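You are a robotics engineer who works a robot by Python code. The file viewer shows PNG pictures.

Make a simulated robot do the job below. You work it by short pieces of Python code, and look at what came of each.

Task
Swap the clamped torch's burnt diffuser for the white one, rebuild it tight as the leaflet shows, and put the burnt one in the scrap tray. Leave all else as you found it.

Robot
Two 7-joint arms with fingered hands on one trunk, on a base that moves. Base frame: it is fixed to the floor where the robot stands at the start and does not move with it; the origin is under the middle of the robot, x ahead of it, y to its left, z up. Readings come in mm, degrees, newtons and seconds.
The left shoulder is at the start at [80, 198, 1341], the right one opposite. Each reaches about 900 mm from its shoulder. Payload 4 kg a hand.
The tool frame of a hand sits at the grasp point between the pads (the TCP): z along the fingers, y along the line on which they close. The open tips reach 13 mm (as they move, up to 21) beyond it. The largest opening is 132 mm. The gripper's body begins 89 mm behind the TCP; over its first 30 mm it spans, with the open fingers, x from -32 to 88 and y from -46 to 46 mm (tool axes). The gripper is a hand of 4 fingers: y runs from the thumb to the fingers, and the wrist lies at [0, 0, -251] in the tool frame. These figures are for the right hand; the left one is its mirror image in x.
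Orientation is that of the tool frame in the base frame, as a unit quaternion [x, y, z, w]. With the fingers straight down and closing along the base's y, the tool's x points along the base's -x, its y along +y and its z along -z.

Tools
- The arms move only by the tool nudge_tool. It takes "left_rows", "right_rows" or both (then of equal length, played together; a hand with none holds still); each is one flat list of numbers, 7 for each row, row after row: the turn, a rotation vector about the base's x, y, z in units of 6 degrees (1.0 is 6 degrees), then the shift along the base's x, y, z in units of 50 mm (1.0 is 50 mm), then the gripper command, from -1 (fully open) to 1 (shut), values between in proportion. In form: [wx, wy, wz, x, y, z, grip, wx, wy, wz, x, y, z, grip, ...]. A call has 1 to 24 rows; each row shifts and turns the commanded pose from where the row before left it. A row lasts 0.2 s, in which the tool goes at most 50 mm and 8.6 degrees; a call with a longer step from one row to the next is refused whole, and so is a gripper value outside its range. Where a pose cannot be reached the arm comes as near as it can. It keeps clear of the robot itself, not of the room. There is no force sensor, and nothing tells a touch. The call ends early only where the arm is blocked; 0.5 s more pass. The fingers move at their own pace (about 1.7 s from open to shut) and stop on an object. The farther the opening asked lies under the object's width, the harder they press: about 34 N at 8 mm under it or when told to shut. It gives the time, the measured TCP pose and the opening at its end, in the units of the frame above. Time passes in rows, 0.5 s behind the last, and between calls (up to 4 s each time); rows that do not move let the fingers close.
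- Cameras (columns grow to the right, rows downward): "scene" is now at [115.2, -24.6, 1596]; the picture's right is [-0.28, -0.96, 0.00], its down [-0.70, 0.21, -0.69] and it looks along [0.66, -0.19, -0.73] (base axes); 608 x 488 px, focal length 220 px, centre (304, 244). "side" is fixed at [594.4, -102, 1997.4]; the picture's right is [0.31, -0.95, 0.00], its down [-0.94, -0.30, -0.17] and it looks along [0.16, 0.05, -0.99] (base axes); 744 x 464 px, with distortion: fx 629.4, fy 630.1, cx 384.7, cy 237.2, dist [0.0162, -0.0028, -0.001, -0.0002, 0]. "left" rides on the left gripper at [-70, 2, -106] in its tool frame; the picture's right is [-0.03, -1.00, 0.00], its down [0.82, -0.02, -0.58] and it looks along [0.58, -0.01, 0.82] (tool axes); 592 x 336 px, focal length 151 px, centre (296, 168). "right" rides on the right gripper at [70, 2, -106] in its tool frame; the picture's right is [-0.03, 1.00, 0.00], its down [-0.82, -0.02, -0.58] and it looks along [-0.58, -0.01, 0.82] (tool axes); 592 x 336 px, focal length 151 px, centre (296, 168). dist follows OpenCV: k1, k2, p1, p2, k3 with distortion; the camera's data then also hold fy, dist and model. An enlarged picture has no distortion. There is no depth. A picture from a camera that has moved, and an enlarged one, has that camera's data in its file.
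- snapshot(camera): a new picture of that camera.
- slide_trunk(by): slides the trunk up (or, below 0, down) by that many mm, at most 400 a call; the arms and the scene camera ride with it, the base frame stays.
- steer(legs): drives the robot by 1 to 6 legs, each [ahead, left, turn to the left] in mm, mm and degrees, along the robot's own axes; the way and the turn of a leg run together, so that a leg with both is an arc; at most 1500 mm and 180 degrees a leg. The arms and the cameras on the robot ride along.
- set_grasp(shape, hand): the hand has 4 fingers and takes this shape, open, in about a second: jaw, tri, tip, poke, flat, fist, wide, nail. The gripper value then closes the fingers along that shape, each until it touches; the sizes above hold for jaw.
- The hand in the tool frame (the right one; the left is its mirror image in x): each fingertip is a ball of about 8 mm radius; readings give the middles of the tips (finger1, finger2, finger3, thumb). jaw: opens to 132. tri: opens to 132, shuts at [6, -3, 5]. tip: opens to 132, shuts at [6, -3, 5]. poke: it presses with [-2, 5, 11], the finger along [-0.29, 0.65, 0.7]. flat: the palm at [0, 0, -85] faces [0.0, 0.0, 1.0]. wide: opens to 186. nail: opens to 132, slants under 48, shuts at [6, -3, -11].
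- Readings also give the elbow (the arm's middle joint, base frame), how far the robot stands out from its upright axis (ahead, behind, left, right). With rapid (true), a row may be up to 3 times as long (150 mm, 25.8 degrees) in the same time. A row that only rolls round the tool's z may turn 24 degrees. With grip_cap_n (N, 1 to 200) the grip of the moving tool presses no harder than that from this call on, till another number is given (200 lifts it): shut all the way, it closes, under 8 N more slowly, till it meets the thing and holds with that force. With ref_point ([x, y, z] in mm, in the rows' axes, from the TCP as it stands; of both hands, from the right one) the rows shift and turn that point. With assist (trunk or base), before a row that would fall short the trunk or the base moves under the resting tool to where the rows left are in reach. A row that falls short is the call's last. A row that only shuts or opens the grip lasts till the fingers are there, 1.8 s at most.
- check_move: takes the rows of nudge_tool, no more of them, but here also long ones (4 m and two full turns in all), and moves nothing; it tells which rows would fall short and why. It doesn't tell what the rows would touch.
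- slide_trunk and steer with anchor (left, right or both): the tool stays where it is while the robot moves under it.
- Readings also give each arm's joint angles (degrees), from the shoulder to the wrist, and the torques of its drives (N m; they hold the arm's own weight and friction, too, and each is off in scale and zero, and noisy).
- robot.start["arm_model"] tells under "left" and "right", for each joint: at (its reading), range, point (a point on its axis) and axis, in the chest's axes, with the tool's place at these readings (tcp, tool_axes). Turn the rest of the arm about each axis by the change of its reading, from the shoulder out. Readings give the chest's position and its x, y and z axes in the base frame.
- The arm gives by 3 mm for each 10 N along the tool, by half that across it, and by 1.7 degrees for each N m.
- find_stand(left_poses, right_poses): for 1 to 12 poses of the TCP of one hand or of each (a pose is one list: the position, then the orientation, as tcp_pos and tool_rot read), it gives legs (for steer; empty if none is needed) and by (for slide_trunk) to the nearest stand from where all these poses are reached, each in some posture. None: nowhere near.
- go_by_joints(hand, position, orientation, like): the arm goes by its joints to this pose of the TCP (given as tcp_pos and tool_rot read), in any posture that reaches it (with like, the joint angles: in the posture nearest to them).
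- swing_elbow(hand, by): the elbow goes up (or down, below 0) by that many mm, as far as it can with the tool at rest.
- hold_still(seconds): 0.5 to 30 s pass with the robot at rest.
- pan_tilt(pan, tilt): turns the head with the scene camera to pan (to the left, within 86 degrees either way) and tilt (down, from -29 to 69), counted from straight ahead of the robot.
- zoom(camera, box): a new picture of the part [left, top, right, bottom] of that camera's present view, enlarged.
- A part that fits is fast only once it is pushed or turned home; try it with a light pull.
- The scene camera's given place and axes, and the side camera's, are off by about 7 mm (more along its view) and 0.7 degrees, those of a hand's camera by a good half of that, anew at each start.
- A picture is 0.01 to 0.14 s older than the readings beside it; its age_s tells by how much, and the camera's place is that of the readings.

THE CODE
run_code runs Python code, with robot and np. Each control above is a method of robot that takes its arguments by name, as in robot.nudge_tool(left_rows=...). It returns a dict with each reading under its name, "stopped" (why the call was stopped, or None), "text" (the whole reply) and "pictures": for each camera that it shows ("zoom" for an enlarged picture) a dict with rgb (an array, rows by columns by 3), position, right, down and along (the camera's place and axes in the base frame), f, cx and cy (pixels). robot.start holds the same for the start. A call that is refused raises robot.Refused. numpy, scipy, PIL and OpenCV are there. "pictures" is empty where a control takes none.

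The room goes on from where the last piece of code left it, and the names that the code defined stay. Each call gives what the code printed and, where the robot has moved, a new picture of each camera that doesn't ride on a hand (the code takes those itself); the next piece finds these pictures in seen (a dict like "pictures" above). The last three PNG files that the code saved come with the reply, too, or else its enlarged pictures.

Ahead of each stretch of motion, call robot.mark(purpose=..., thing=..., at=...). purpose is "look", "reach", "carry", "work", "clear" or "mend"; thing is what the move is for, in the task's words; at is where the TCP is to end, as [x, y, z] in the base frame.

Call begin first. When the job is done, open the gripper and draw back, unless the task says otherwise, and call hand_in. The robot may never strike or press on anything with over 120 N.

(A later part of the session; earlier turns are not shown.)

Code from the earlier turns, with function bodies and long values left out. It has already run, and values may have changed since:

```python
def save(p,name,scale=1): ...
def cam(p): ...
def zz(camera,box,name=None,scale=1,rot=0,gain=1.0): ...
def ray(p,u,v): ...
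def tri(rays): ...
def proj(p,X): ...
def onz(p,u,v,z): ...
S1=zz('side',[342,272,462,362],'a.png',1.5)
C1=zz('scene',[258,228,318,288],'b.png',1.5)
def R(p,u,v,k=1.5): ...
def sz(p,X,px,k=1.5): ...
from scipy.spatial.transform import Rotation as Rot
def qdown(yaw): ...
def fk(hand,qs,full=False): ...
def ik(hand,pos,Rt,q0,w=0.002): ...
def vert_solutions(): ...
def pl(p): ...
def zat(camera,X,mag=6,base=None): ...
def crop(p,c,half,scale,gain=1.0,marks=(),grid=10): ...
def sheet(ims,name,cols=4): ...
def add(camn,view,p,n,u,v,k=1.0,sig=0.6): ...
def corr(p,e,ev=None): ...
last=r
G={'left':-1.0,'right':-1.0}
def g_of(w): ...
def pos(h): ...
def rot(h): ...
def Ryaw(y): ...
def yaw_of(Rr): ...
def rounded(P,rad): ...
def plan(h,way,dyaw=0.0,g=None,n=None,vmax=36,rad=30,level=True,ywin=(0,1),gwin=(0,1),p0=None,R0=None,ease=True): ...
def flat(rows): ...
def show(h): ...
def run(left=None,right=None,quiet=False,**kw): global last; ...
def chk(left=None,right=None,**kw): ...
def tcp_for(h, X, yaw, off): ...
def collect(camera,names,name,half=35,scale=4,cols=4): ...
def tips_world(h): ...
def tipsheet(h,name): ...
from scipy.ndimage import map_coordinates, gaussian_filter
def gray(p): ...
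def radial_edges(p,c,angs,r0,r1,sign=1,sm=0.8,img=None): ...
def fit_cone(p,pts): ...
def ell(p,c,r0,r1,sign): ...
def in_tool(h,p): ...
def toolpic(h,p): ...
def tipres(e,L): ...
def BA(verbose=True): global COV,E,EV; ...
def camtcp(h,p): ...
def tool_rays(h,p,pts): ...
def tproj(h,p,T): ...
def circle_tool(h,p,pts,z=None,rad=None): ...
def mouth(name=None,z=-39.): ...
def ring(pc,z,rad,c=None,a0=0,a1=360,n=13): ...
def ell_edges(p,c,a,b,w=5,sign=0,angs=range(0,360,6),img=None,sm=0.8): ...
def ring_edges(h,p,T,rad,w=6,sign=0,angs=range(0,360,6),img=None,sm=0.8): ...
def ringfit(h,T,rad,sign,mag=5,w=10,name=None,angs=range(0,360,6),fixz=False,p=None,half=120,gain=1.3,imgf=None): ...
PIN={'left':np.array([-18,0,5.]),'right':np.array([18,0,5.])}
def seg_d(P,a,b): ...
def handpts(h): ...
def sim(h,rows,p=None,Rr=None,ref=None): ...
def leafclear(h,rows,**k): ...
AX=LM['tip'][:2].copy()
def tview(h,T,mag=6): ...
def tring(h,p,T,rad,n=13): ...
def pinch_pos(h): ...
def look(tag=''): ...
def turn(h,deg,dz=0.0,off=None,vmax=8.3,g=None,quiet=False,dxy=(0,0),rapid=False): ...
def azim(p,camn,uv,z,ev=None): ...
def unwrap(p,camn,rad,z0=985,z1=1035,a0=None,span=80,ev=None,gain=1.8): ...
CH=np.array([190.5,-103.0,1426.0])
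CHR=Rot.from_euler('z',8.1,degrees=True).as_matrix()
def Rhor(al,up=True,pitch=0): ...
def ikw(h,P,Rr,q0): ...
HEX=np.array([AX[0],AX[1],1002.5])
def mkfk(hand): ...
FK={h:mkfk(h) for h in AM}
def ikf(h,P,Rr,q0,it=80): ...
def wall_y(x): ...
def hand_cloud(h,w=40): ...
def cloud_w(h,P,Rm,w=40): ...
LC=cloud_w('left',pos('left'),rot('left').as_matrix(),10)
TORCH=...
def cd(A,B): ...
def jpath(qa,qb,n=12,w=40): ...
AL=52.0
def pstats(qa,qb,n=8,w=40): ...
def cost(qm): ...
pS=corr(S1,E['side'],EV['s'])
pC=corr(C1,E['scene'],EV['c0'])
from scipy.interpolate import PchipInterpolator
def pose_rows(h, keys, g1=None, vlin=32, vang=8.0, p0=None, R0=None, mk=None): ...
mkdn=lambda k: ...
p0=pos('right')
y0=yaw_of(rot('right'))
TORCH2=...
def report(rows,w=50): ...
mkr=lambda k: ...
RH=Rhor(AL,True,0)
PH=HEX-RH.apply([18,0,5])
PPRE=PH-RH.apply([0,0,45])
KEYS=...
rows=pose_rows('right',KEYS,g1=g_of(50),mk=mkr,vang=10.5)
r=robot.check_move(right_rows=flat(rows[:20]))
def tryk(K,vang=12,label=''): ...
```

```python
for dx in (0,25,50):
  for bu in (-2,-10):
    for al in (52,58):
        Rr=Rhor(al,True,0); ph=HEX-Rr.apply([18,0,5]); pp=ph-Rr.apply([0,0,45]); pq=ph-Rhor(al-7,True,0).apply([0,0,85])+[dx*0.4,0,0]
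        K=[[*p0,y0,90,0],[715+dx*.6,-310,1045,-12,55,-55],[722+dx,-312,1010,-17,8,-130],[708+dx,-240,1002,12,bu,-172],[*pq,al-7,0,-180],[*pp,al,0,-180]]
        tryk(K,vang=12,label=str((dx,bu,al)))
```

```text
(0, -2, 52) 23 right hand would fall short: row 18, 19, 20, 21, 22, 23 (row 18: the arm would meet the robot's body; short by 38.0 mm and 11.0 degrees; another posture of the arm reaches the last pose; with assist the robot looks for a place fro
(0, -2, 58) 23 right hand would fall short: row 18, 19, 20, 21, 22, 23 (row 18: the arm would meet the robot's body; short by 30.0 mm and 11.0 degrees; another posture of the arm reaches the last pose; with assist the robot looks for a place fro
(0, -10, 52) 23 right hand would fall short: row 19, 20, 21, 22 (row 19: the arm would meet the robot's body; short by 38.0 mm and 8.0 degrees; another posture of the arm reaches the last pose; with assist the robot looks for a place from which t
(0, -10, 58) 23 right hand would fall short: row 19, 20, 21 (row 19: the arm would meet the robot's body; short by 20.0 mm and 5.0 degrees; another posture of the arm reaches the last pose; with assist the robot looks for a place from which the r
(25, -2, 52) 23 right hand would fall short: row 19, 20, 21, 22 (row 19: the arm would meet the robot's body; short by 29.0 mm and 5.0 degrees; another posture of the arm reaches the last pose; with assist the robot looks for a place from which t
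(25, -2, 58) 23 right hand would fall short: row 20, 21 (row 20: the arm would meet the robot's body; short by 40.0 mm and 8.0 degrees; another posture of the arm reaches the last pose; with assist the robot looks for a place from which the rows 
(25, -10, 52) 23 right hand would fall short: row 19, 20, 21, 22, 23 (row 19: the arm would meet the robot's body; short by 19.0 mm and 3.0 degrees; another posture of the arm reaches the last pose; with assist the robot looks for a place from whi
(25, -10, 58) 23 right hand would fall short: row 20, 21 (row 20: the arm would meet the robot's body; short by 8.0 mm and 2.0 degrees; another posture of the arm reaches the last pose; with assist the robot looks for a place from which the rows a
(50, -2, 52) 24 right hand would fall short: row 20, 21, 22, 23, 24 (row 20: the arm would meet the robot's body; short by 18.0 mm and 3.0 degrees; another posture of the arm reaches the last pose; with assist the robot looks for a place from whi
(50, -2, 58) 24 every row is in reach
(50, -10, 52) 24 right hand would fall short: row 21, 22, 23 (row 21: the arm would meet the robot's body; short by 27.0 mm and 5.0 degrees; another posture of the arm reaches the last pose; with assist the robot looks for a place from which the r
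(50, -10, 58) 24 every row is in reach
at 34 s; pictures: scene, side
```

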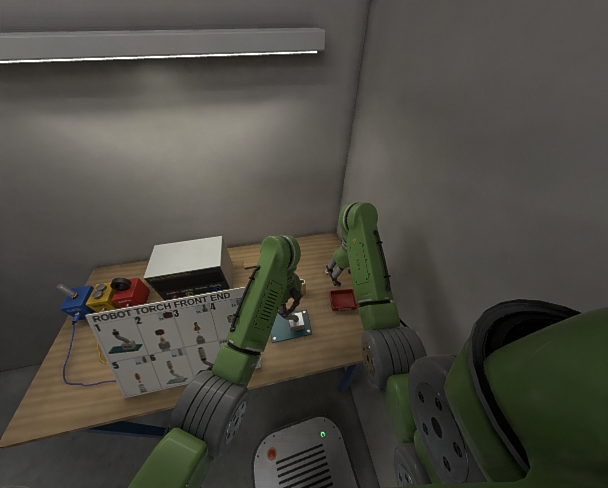

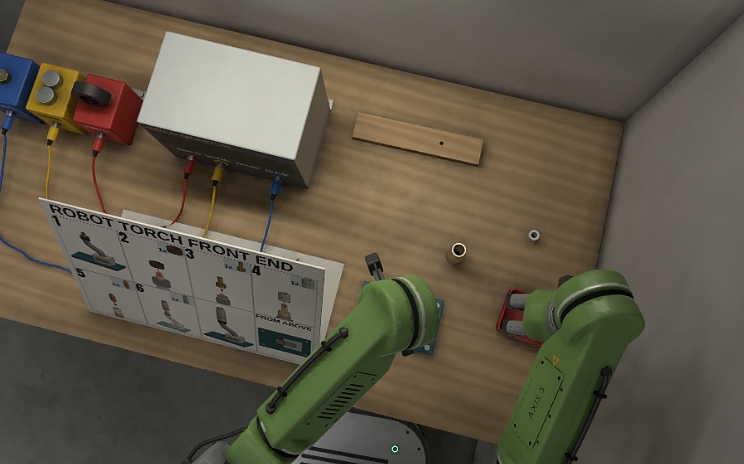

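```python
AL=60.0; dx=55; bu=-6
RH=Rhor(AL,True,0); PH=HEX-RH.apply([18,0,5]); PPRE=PH-RH.apply([0,0,40]); pq=PH-Rhor(AL-7,True,0).apply([0,0,80])+[20,0,0]
KEYS=[[*p0,y0,90,0],[715+dx*.6,-310,1045,-12,55,-55],[722+dx,-312,1012,-17,8,-130],[708+dx,-243,1006,12,bu,-172],[*pq,AL-7,0,-180],[*PPRE,AL,0,-180]]
rows=pose_rows('right',KEYS,g1=g_of(56),mk=mkr,vang=12.3,vlin=40); print(len(rows))
report(rows,56); t=chk(right=rows[:24])
```

```text
23
1 [ 706. -305. 1072.] [ 11. -21.  85.  50. 122. 146.  19.] e 0.0 wall 51 low 1057 things 149 left 65
2 [ 716. -306. 1066.] [ 11. -24.  81.  59. 129. 137.  20.] e 0.0 wall 49 low 1048 things 150 left 68
3 [ 729. -308. 1059.] [ 10. -28.  75.  70. 136. 124.  21.] e 0.0 wall 48 low 1035 things 143 left 71
4 [ 739. -309. 1052.] [  9. -31.  70.  78. 141. 110.  20.] e 0.0 wall 50 low 1022 things 130 left 67
5 [ 747. -310. 1046.] [  7. -34.  65.  83. 143.  98.  19.] e 0.0 wall 55 low 1011 things 120 left 62
6 [ 753. -310. 1041.] [  5. -37.  61.  87. 144.  86.  16.] e 0.0 wall 62 low 1002 things 112 left 50
7 [ 758. -311. 1035.] [  4. -39.  57.  89. 144.  73.  15.] e 0.0 wall 61 low 994 things 104 left 42
8 [ 764. -311. 1030.] [  2. -39.  52.  90. 141.  61.  15.] e 0.0 wall 60 low 986 things 95 left 33
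9 [ 768. -311. 1025.] [  0. -39.  48.  89. 135.  50.  18.] e 0.0 wall 61 low 976 things 84 left 23
10 [ 772. -312. 1020.] [ -1. -37.  43.  88. 125.  41.  23.] e 0.0 wall 64 low 962 things 71 left 26
11 [ 775. -312. 1016.] [ -2. -34.  37.  87. 110.  36.  30.] e 0.0 wall 70 low 953 things 64 left 41
12 [ 777. -312. 1013.] [ -3. -31.  30.  86.  93.  33.  37.] e 0.0 wall 69 low 948 things 56 left 60
13 [ 777. -309. 1011.] [ -3. -28.  24.  86.  78.  31.  41.] e 0.0 wall 66 low 947 things 56 left 66
14 [ 775. -298. 1010.] [ -1. -25.  17.  88.  61.  26.  50.] e 0.0 wall 68 low 940 things 59 left 67
15 [ 772. -282. 1009.] [  1. -21.   8.  91.  33.  21.  69.] e 0.0 wall 76 low 926 things 64 left 70
16 [ 768. -262. 1008.] [  6. -18.   1.  92.  -9.  22. 101.] e 0.0 wall 90 low 915 things 61 left 66
17 [ 759. -237. 1005.] [ 11. -18.   2.  90. -49.  32. 128.] e 0.0 wall 83 low 908 things 55 left 58
18 [ 725. -220.  999.] [ 18. -22.   3.  92. -73.  46. 139.] e 0.0 wall 62 low 906 things 45 left 42
19 [ 688. -207.  994.] [ 24. -25.   4.  94. -88.  60. 142.] e 0.0 wall 47 low 905 things 37 left 38
20 [ 652. -192.  989.] [  30.  -26.    4.   95. -100.   75.  140.] e 0.0 wall 34 low 905 things 32 left 35
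21 [ 622. -167.  985.] [  32.  -26.    4.   95. -111.   89.  137.] e 0.0 wall 26 low 904 things 41 left 38
22 [ 624. -141.  984.] [  27.  -22.    4.   92. -113.   92.  137.] e 0.0 wall 31 low 904 things 22 left 31
23 [ 628. -130.  984.] [  24.  -20.    4.   91. -113.   92.  137.] e 0.0 wall 36 low 904 things 15 left 28
every row is in reach
right fingertips at the last pose, as now bent (base frame): [[654.0, -139.0, 1003.0], [654.0, -139.0, 967.0], [605.0, -111.0, 966.0], [605.0, -111.0, 1002.0]]
at 34 s; pictures: scene, side
```

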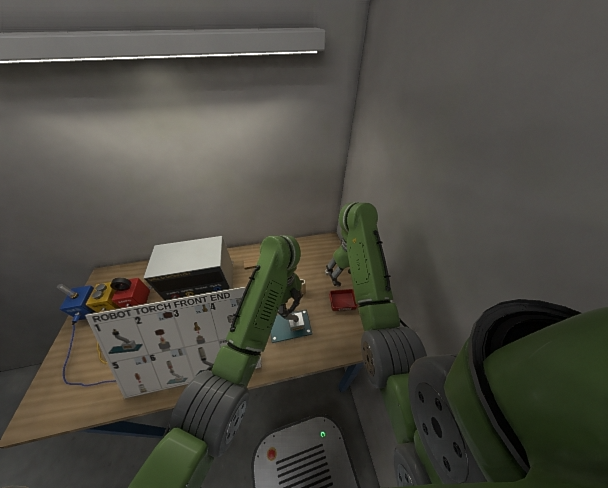

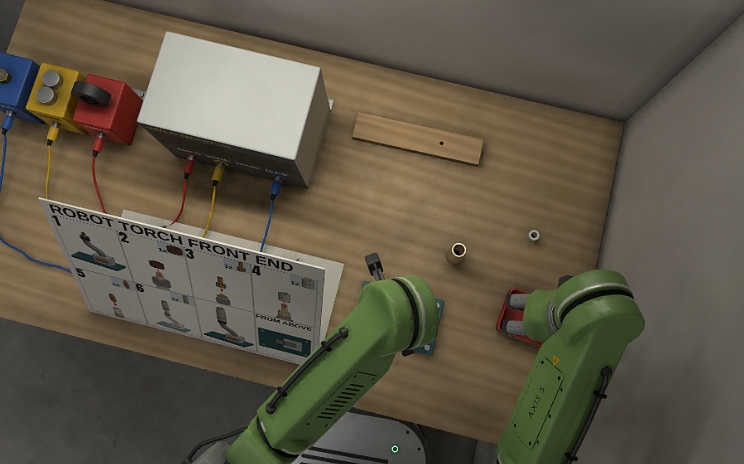

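```python
Sn=zz('side',[440,230,700,464]); pc=corr(Sn,E['side'],EV['s'])
p_,Rm,ax,pt=FK['right'](last['right_joint angles']); W=CHR@pt[5]+CH; a6=CHR@ax[5]; a5=CHR@ax[4]; print(W,a6,a5)
mk=[proj(pc,W),proj(pc,W-30*a6),proj(pc,W-60*a6),proj(pc,W-100*a5)]+[proj(pc,W+62*np.array([np.cos(t),np.sin(t),0])) for t in np.linspace(0,2*np.pi,25)]
mk+=[proj(pc,[x,wall_y(x),861]) for x in (520,600,700,800)]
crop(Sn,(372,232),(300,230),2,1.4,mk,0).save('a.png')
qq=np.array(last['right_joint angles'],float)
for i,(p,Rr) in enumerate(sim('right',rows)):
    qq,e,pt=ikf('right',p,Rr,qq)
    if i>=16: print(i+1,'wrist',pt[5].round(0),'gap to wall',round(pt[5][1]-wall_y(pt[5][0])),'housing dir',(-CHR@FK['right'](qq)[2][5]).round(2),'j3',pt[2].round(0),'elbow',pt[3].round(0))
```

```text
[ 698.99220638 -304.31604488 1326.98827752] [ 0.77674555  0.3835955  -0.49952061] [ 0.91753615 -0.0385442   0.39577993]
17 wrist [ 517. -300.  979.] gap to wall 145 housing dir [-0.62  0.61 -0.49] j3 [ 244. -284. 1266.] elbow [ 233. -284. 1095.]
18 wrist [ 496. -322.  979.] gap to wall 124 housing dir [-0.66  0.37 -0.65] j3 [ 234. -277. 1270.] elbow [ 217. -274. 1099.]
19 wrist [ 474. -339.  980.] gap to wall 109 housing dir [-0.69  0.24 -0.68] j3 [ 228. -268. 1273.] elbow [ 204. -261. 1104.]
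20 wrist [ 459. -352.  982.] gap to wall 96 housing dir [-0.73  0.13 -0.67] j3 [ 226. -260. 1276.] elbow [ 198. -248. 1107.]
21 wrist [ 461. -360.  984.] gap to wall 88 housing dir [-0.78 -0.   -0.63] j3 [ 229. -258. 1275.] elbow [ 203. -246. 1105.]
22 wrist [ 489. -353.  984.] gap to wall 93 housing dir [-0.77 -0.1  -0.63] j3 [ 235. -267. 1271.] elbow [ 220. -261. 1100.]
23 wrist [ 502. -348.  984.] gap to wall 98 housing dir [-0.76 -0.14 -0.64] j3 [ 239. -271. 1269.] elbow [ 228. -268. 1097.]
at 34 s; pictures: a.png
```

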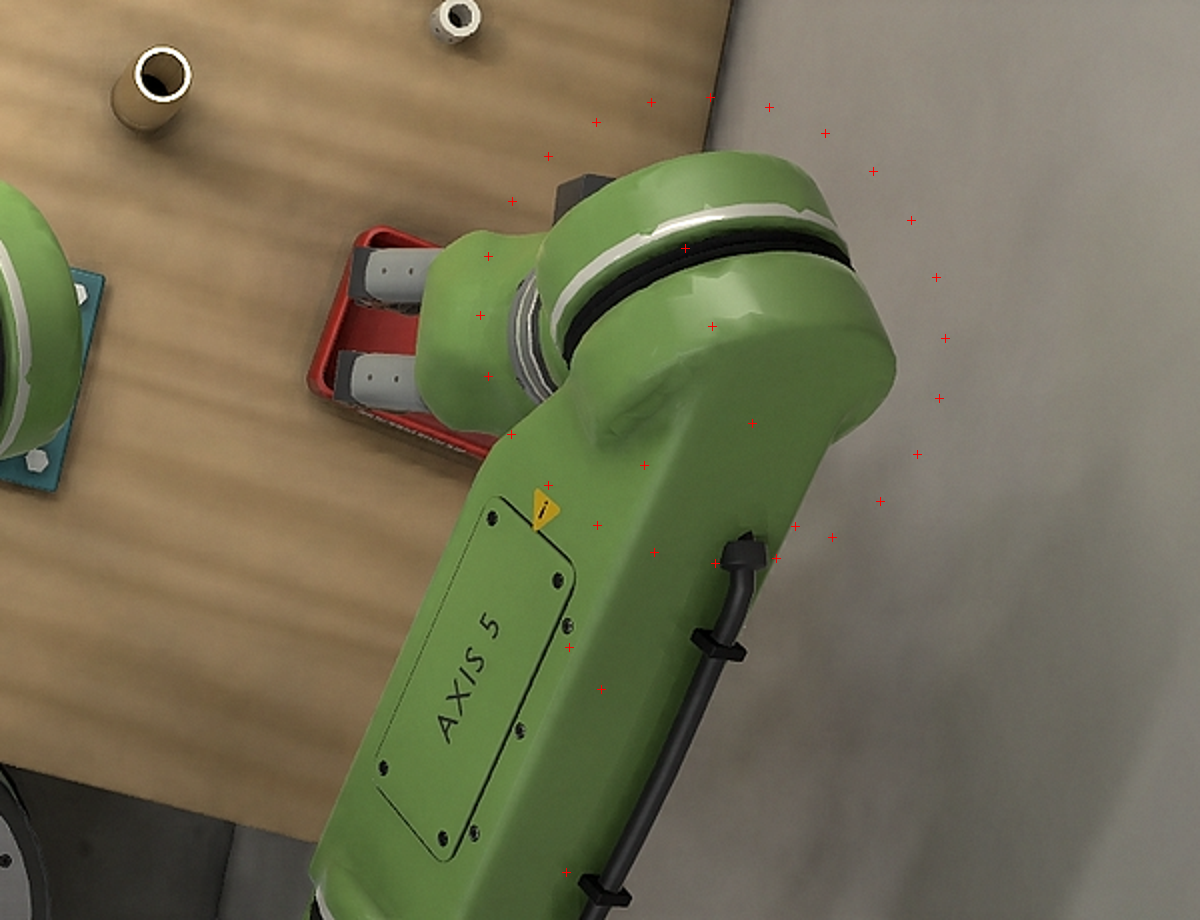

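```python
robot.mark(purpose='reach',thing="tip holder's hexagon",at=[float(x) for x in PPRE])
run(right=rows,rapid=True); print(last['right_elbow'],last['left_tcp_pos'])
r=robot.snapshot(camera='right'); save(r['pictures']['right'],'a.png',2)
pr_=zat('right',[AX[0],AX[1],1005],mag=3); pc=corr(pr_,E['right'])
mk=ring(pc,997,10.8)+ring(pc,1007,10.8)+ring(pc,1030,9.5)+ring(pc,971,14)
crop(pr_,(280,160),(200,160),3,1.6,mk,20).save('b.png')
```

```text
right t 39.1 pos [628.5, -129.8, 984.6] yaw -120.3 z [ 0.5047  0.8633 -0.0012] w 56.5 
   q [24.2, -22.6, 7.6, 90.9, -113.5, 90.9, 138.5] tau [-1.0, 2.15, 5.89, 6.83, 0.84, 0.72, -0.07] 
   tips [[17.5, 35.6, 5.3], [-18.1, 35.9, 4.8], [-18.3, -36.6, 6.1], [17.2, -36.1, 4.7]] stopped None chest [189.5, -103.9, 1421.9]
[223.5, -266.3, 1093.7] [634.9, -102.3, 1051.1]
at 39 s; pictures: scene, side, a.png, b.png
```

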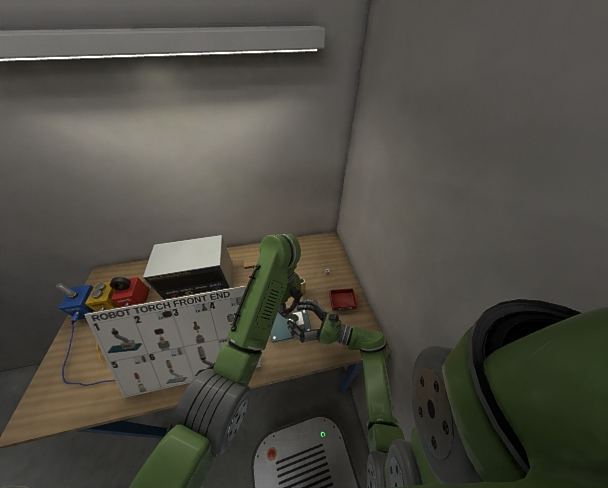

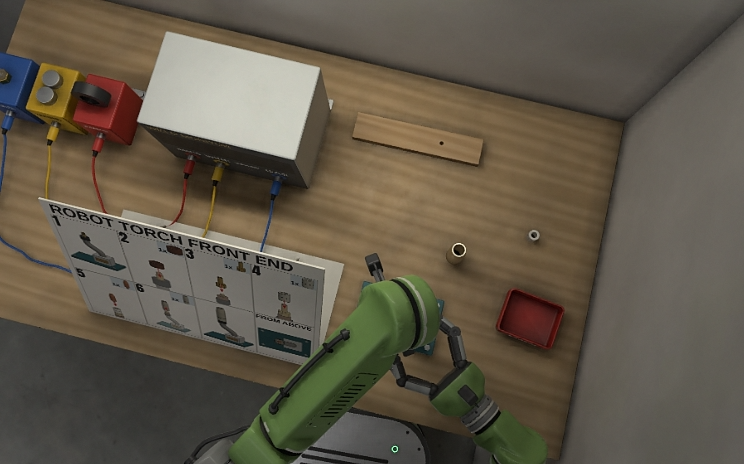

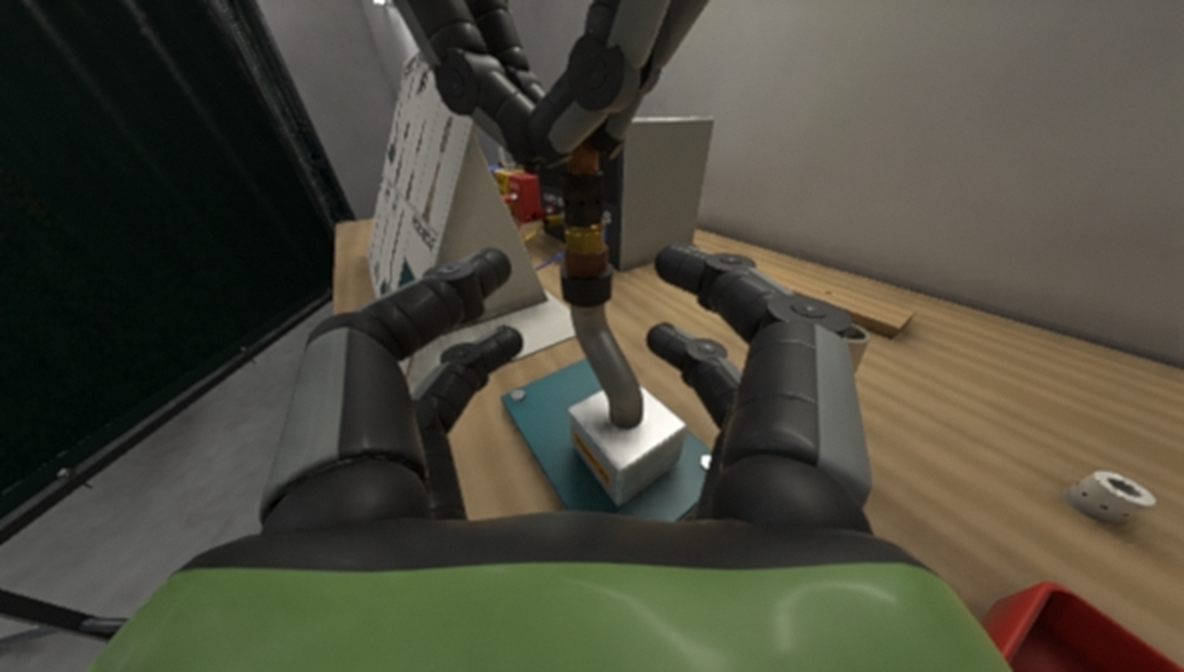

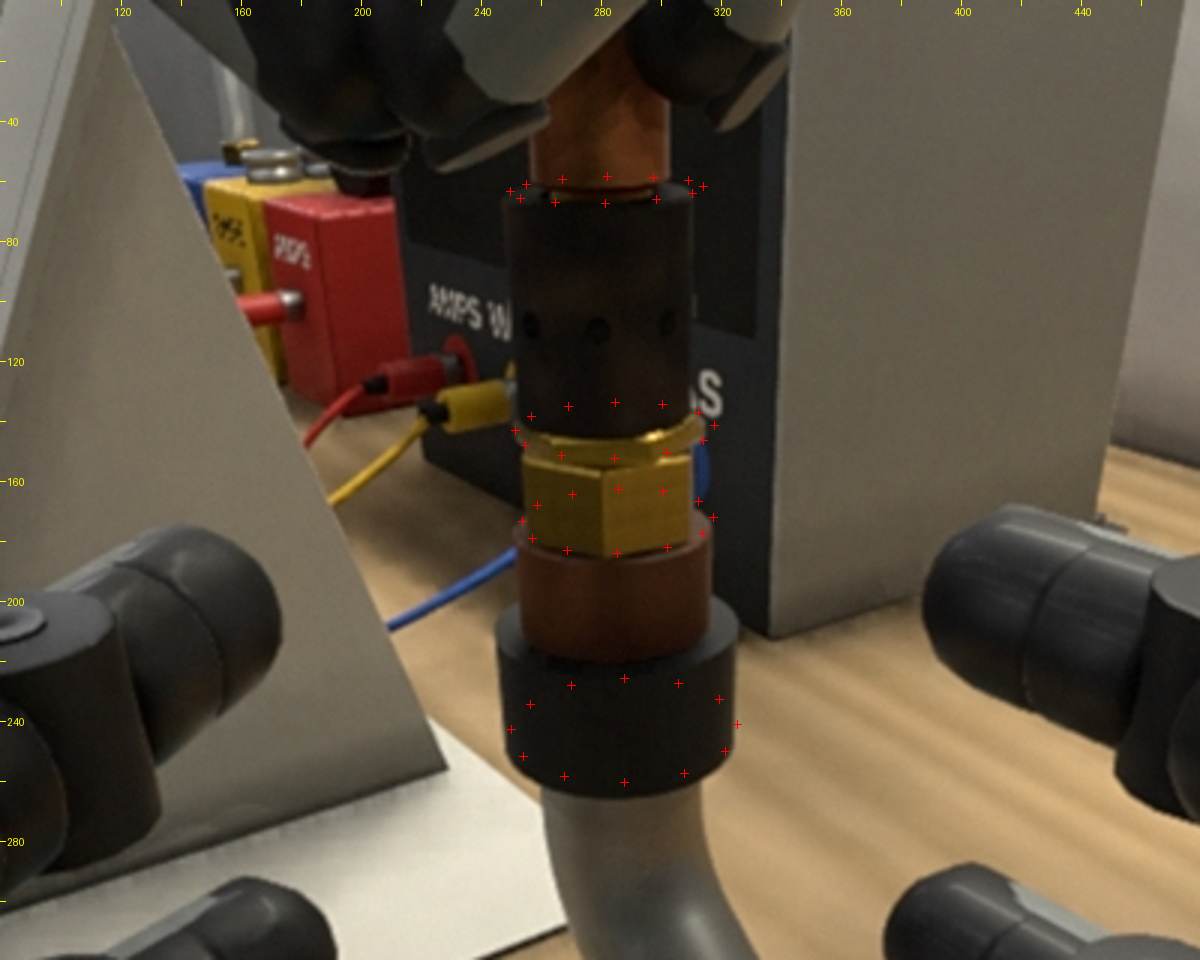

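```python
ct,Rt=camtcp('right',pr_); Th=Rt.T@(HEX-ct); Th2=rot('right').inv().apply(HEX-pos('right')); print(Th,Th2)
zt=(Th[2]+Th2[2])/2
o,D=tool_rays('right',pr_,[(282,160.5)]); Tm=o+D[0]*(zt-o[2])/D[0][2]; print('hex centre in tool',Tm)
d=rot('right').apply(Tm-np.array([18,0,5.])); print(d)
p0=pos('right'); rows=plan('right',[p0+d],g=g_of(44),n=5,level=False)
t=chk(right=rows)
robot.mark(purpose='reach',thing="tip holder's hexagon",at=[float(x) for x in p0+d])
run(right=rows)
def rlook(name=None,mag=3,z=1012):
    p=zat('right',[AX[0],AX[1],z],mag=mag); im=crop(p,(275,160),(150,160),2,1.7,[tproj('right',p,[18,0,5])],20)
    if name: im.save(name)
    return p,im
pr3,im3=rlook('a.png')
```

```text
[18.48753928  1.3480107  44.35812915] [ 1.79544529e+01 -4.13056354e-03  4.43920314e+01]
hex centre in tool [17.10748691  0.34596806 44.37508026]
[20.16888113 33.8178044  -0.94104117]
every row is in reach
right fingertips at the last pose, as now bent (base frame): [[681.0, -110.0, 1002.0], [681.0, -110.0, 966.0], [619.0, -74.0, 966.0], [619.0, -73.0, 1002.0]]
right t 41.4 pos [648.2, -95.0, 982.1] yaw -120.3 z [0.5041 0.8637 0.    ] w 43.7 
   q [14.4, -20.1, 7.9, 86.8, -105.8, 79.2, 140.7] tau [-0.96, 2.8, 6.29, 6.99, 0.78, 0.61, -0.07] 
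   tips [[17.7, 28.8, 5.0], [-18.3, 30.5, 6.0], [-18.2, -28.9, 5.1], [17.9, -30.5, 4.6]] stopped None chest [191.9, -104.5, 1429.6]
at 41 s; pictures: scene, side, a.png
```

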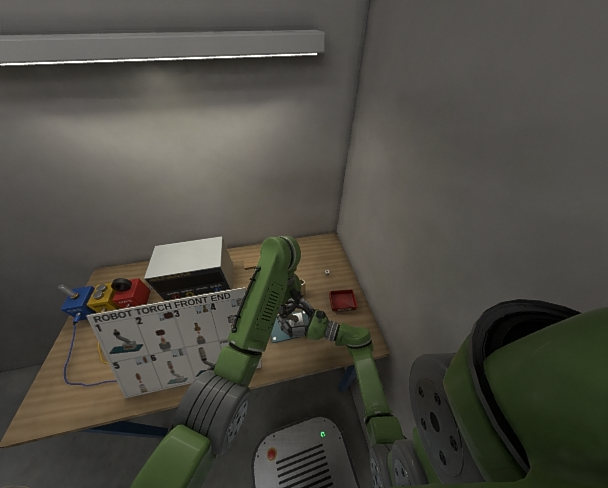

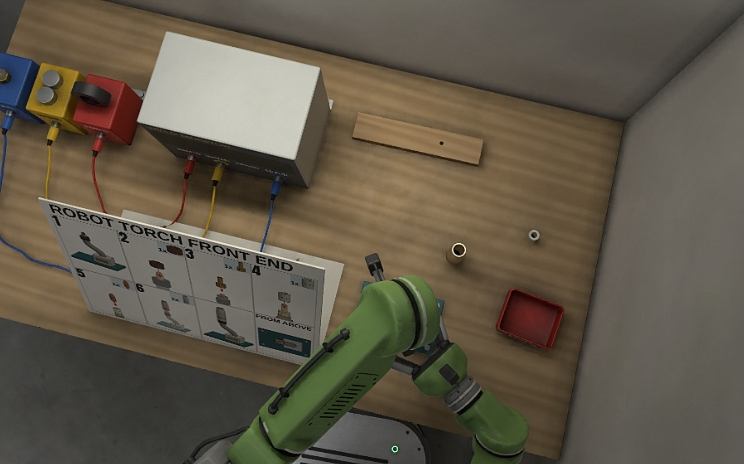

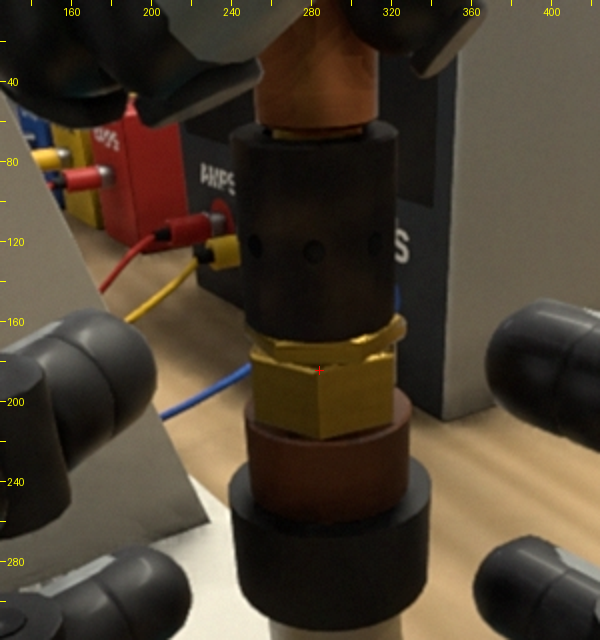

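```python
robot.mark(purpose='work',thing="tip holder's hexagon",at=[float(x) for x in pos('right')])
run(right=[[0,0,0,0,0,0,1.0]]*4,grip_cap_n=200)
pr4,im4=rlook(); pl4=tview('left',[-18,0,5],mag=4)
im4.save('a.png'); crop(pl4,(316,168),(150,160),2,1.5,[],20).save('b.png')
ref=[float(x) for x in rot('left').apply([-18,0,0])]
chk(left=[[0,0,11/6,0,0,0,1.0]]*24,ref_point=ref)
```

```text
right t 44.0 pos [648.7, -93.5, 982.3] yaw -120.4 z [ 0.5063  0.8623 -0.0046] w 17.0 
   q [14.1, -20.2, 7.9, 86.9, -105.7, 78.8, 140.7] tau [-0.24, 4.47, 7.37, 8.12, 1.89, 1.11, -0.02] 
   tips [[18.3, 14.8, 4.3], [-18.9, 15.3, 3.1], [-17.7, -13.3, 3.2], [18.7, -11.2, 4.1]] stopped None chest [190.6, -104.0, 1428.9]
every row is in reach
left fingertips at the last pose, as now bent (base frame): [[659.0, -85.0, 1046.0], [633.0, -58.0, 1047.0], [625.0, -63.0, 1047.0], [640.0, -96.0, 1047.0]]
at 44 s; pictures: scene, side, a.png, b.png
```

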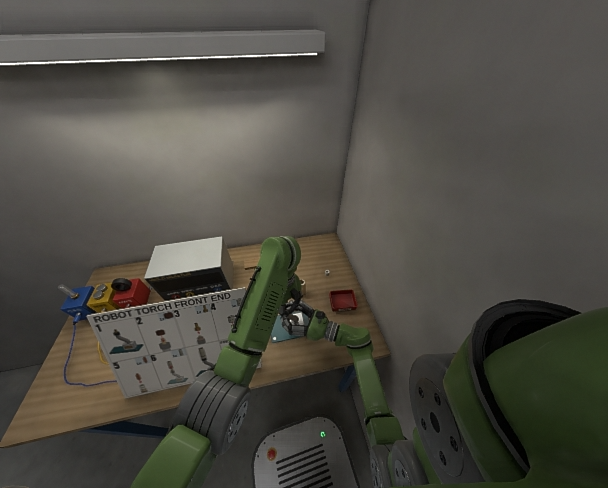

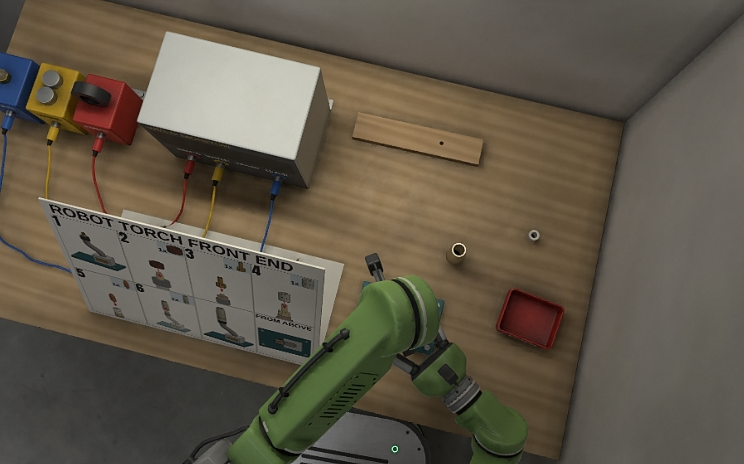

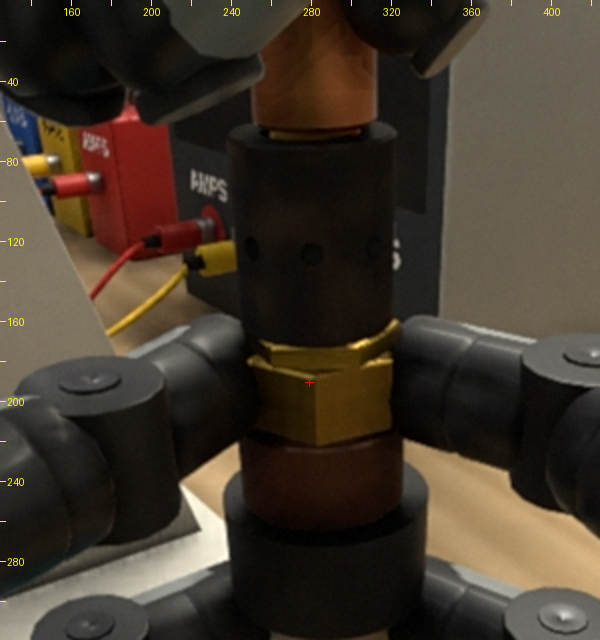

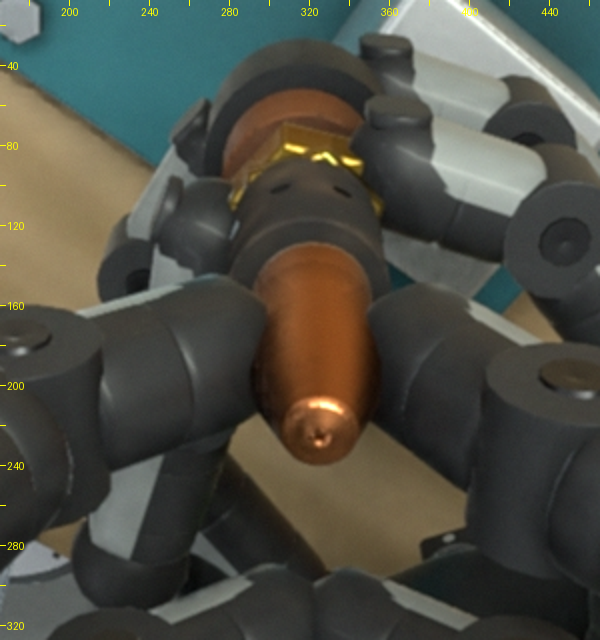

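```python
robot.mark(purpose='work',thing="contact tip",at=[float(x) for x in tcp_for('left',[AX[0],AX[1],1046],98,PIN['left'])])
turn('left',60,dz=0.3)
pr5,im5=rlook(); pl5=tview('left',[-18,0,5],mag=4)
sheet([im4,im5],'a.png',2); crop(pl5,(316,168),(150,160),2,1.5,[],20).save('b.png'); print(pinch_pos('left'))
```

```text
left t 46.4 pos [653.5, -109.8, 1050.2] yaw 97.9 z [-0.0053 -0.006  -1.    ] w 5.7 
   q [-35.3, 2.7, 56.7, 54.9, 117.1, 151.8, -28.0] tau [5.95, 9.95, 11.99, 5.66, -1.2, -0.23, 0.05] 
   tips [[-17.5, 10.7, 4.9], [17.6, 3.2, 3.9], [18.2, -6.3, 3.7], [-19.1, -11.3, 4.1]] stopped None chest [191.4, -103.2, 1432.1]
[ 651.   -92.  1045.1]
at 46 s; pictures: scene, side, a.png, b.png
```

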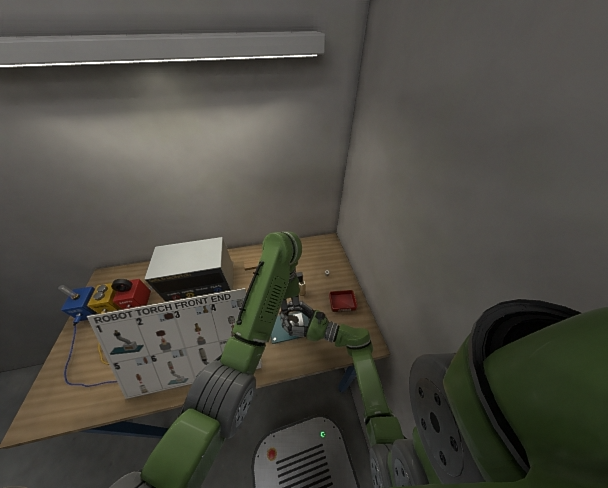

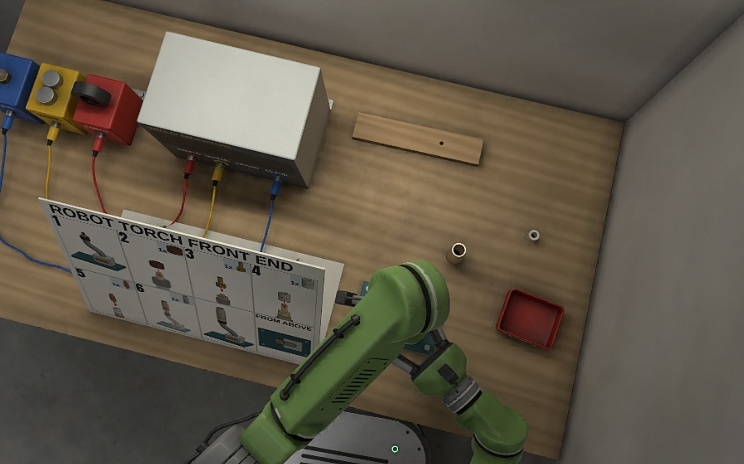

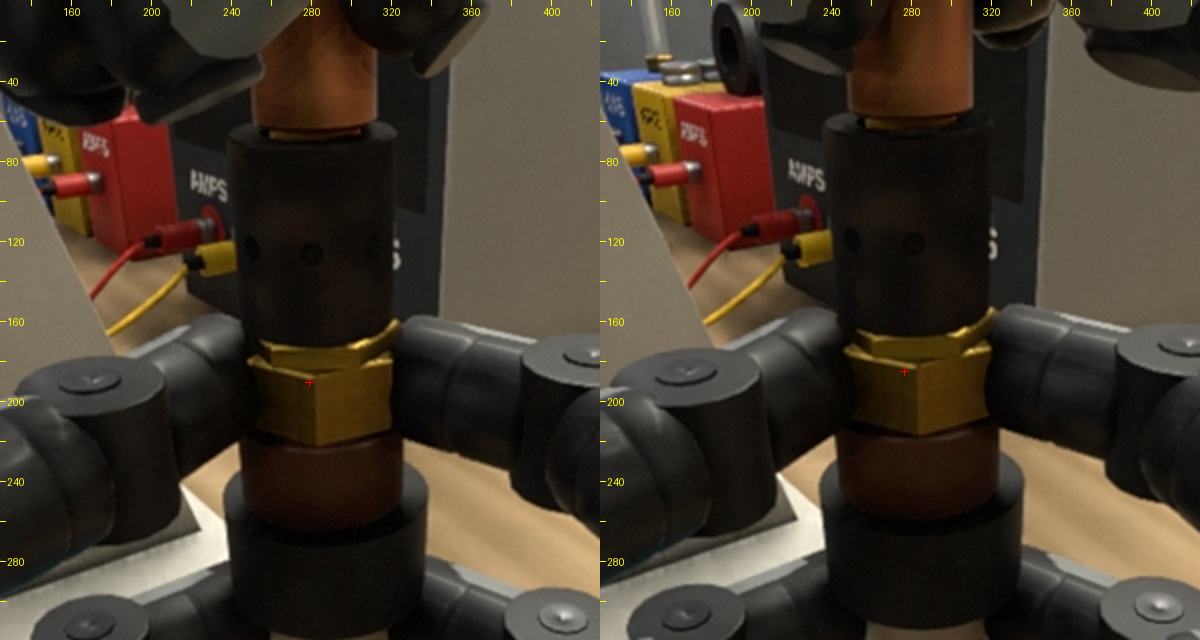

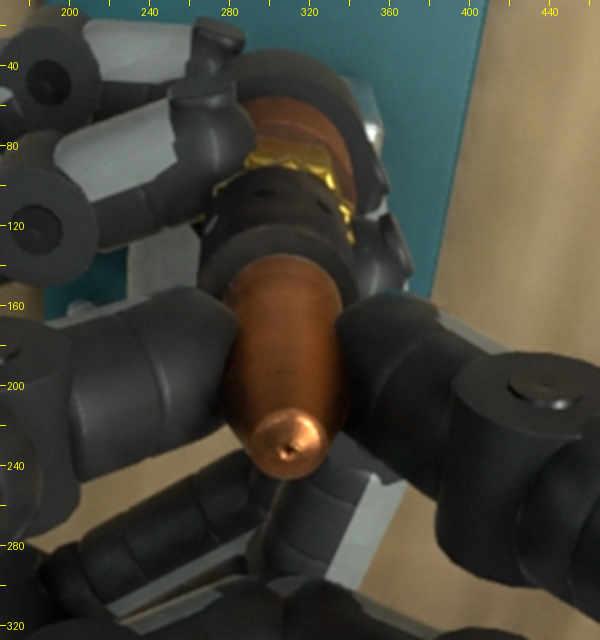

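```python
def gapview():
    p=zat('right',[AX[0],AX[1],1030],mag=6); pc=corr(p,E['right']); c=proj(pc,[AX[0],AX[1],1033])
    return p,crop(p,c,(100,100),3,1.9,[],20)
g1,gi1=gapview()
robot.mark(purpose='work',thing="contact tip",at=[float(x) for x in tcp_for('left',[AX[0],AX[1],1047],286,PIN['left'])])
turn('left',188,dz=1.5,dxy=(-0.3,-0.6))
g2,gi2=gapview(); pr6,im6=rlook()
sheet([gi1,gi2],'a.png',2); im6.save('b.png'); print(pinch_pos('left'))
```

```text
left t 51.6 pos [644.6, -72.3, 1050.8] yaw -74.3 z [-4.0e-04  2.8e-03 -1.0e+00] w 5.6 
   q [-31.9, -2.8, 59.3, 59.5, 112.0, 156.8, 151.8] tau [4.22, 13.93, 14.08, 6.55, -0.2, -0.24, -0.06] 
   tips [[-17.5, 10.7, 4.9], [17.6, 3.2, 3.9], [18.2, -6.3, 3.7], [-19.1, -11.3, 4.1]] stopped None chest [190.3, -102.1, 1432.7]
[ 649.5  -89.6 1045.7]
at 52 s; pictures: scene, side, a.png, b.png
```

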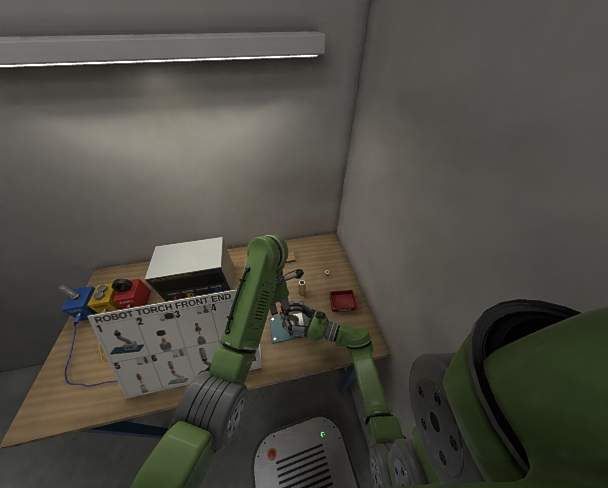

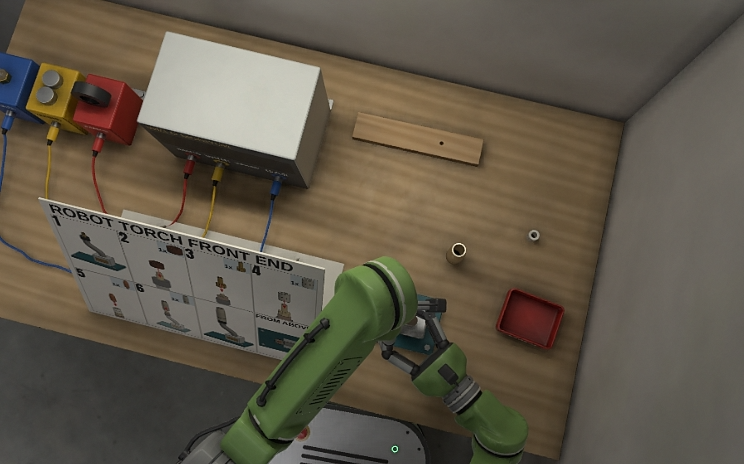

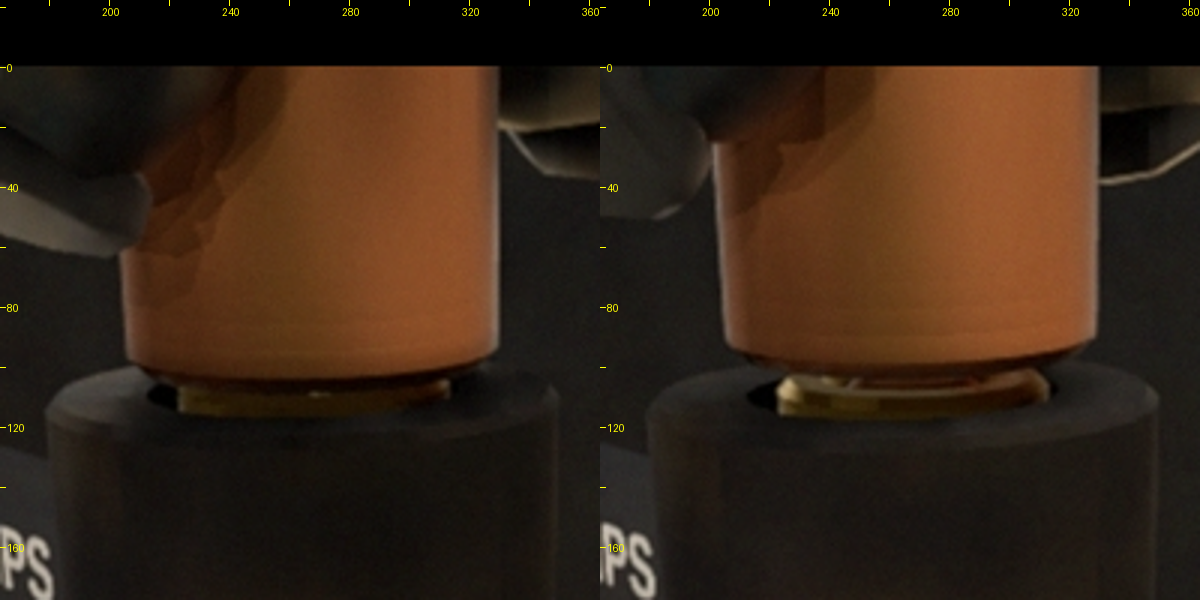

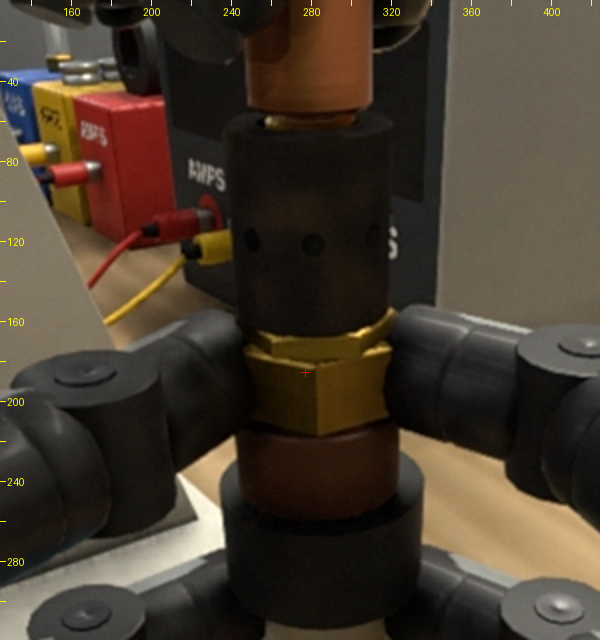

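```python
def turnrows(deg,dz,g,vmax,dxy=(0,0)):
    n=int(max(2,np.ceil(abs(deg)/vmax)+1)); w=np.ones(n); w[0]=w[-1]=0.5; w/=w.sum()
    return [[0,0,deg*x/6,dxy[0]*x/50,dxy[1]*x/50,dz*x/50,g] for x in w]
def refof(h,off=None): return [float(x) for x in rot(h).apply([PIN[h][0],0,0] if off is None else off)]
def tipcenter(z,name=None):
    # wire hole of the contact tip in the left tool frame, for a given height z (tool)
    p=tview('left',[-18,0,z],mag=6); c=tproj('left',p,[-18,0,z]); g=gaussian_filter(gray(p),1.5); gb=gaussian_filter(gray(p),5)
    u0,v0=int(c[0]),int(c[1]); w=(g-gb)[v0-16:v0+17,u0-16:u0+17]; j,i=np.unravel_index(np.argmin(w),w.shape); uv=(u0-16+i,v0-16+j)
    o,D=tool_rays('left',p,[uv]); T=o+D[0]*(z-o[2])/D[0][2]
    im=crop(p,c,60,4,1.4,[c,uv],20)
    if name: im.save(name)
    return T,im
robot.mark(purpose='work',thing="contact tip",at=[float(x) for x in tcp_for('left',[AX[0],AX[1],1046.5],-24,PIN['left'])])
gop=g_of(26)
run(left=[[0,0,0,0,0,0,gop]]+turnrows(-310,-1.3,gop,22),ref_point=refof('left'),rapid=True)
T,im=tipcenter(-11.9,'a.png'); print(T,pinch_pos('left'))
g3,gi3=gapview(); gi3.save('b.png')
```

```text
left t 57.1 pos [632.7, -84.2, 1050.8] yaw -24.2 z [ 4.e-04  2.e-03 -1.e+00] w 27.9 
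   q [-33.7, -13.6, 87.0, 33.0, 129.4, 135.2, -139.1] tau [2.92, 9.68, 13.39, 6.49, -0.13, 0.04, -0.01] 
   tips [[-18.0, 20.7, 4.7], [18.0, 20.6, 4.8], [17.8, -21.2, 4.5], [-18.1, -21.1, 5.0]] stopped None chest [190.7, -103.3, 1428.3]
[-18.26504877   0.24957996 -11.9       ] [ 649.1  -91.6 1045.8]
at 57 s; pictures: scene, side, a.png, b.png
```

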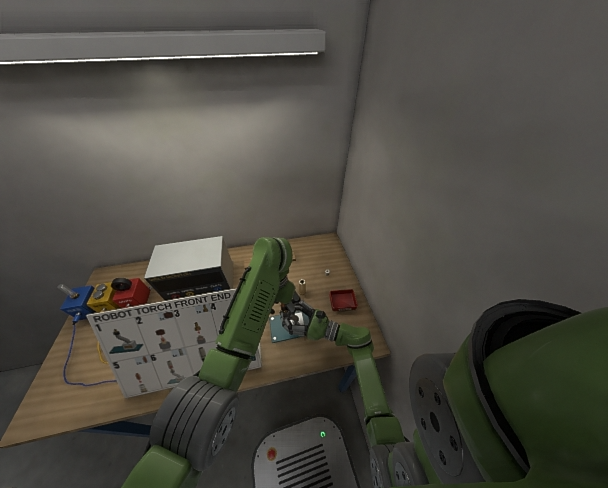

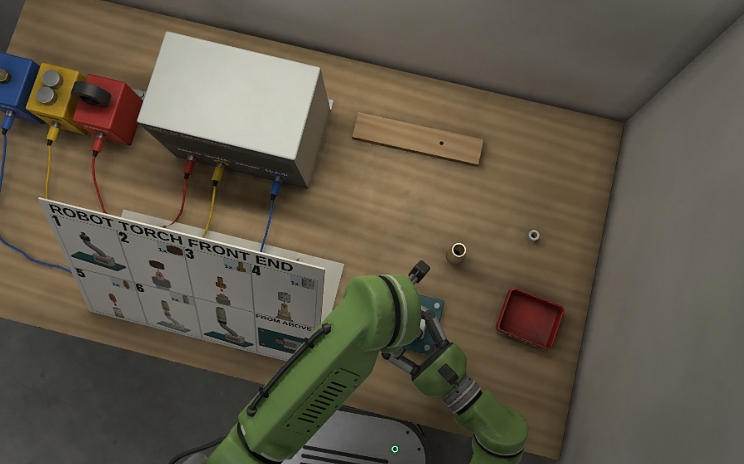

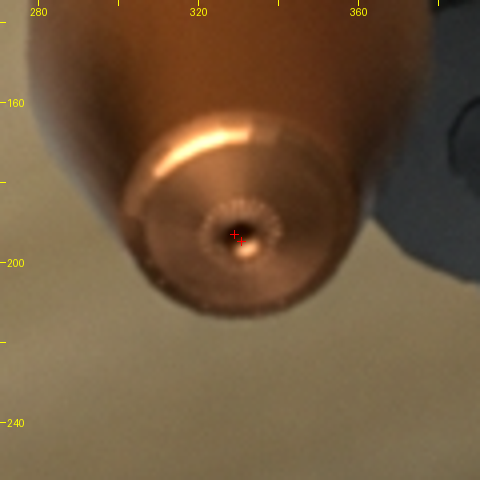

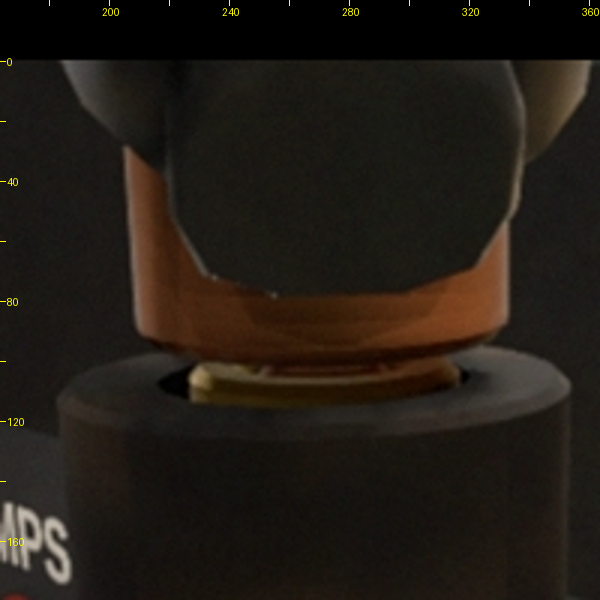

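```python
def stroke(deg,dz,vmax=14.2):
    rows=[[0,0,0,0,0,0,1.0]]+turnrows(deg,dz,1.0,vmax)
    robot.mark(purpose='work',thing="contact tip",at=[float(x) for x in tcp_for('left',pinch_pos('left')+[0,0,dz],yaw_of(rot('left'))+deg,PIN['left'])])
    return run(left=rows,ref_point=refof('left'),rapid=True)
def back(deg,dz,dxy=(0,0)):
    robot.mark(purpose='work',thing="contact tip",at=[float(x) for x in tcp_for('left',pinch_pos('left')+[0,0,dz],yaw_of(rot('left'))+deg,PIN['left'])])
    return run(left=[[0,0,0,0,0,0,gop]]+turnrows(deg,dz,gop,22,dxy),ref_point=refof('left'),rapid=True)
stroke(310,2.2)
g4,gi4=gapview(); pr7,im7=rlook()
sheet([gi2,gi4],'a.png',2); im7.save('b.png'); print(pinch_pos('left'))
```

```text
left t 63.0 pos [644.1, -70.2, 1051.3] yaw -73.9 z [ 0.0032  0.0076 -1.    ] w 6.3 
   q [-31.9, -2.9, 58.8, 60.5, 111.1, 157.5, 151.5] tau [0.89, 13.72, 14.47, 6.95, 1.17, 0.79, -0.06] 
   tips [[-18.0, 10.8, 4.8], [18.3, 4.0, 3.6], [18.2, -4.5, 3.0], [-19.5, -9.8, 3.4]] stopped None chest [190.0, -102.1, 1434.3]
[ 649.1  -87.5 1046.2]
at 63 s; pictures: scene, side, a.png, b.png
```

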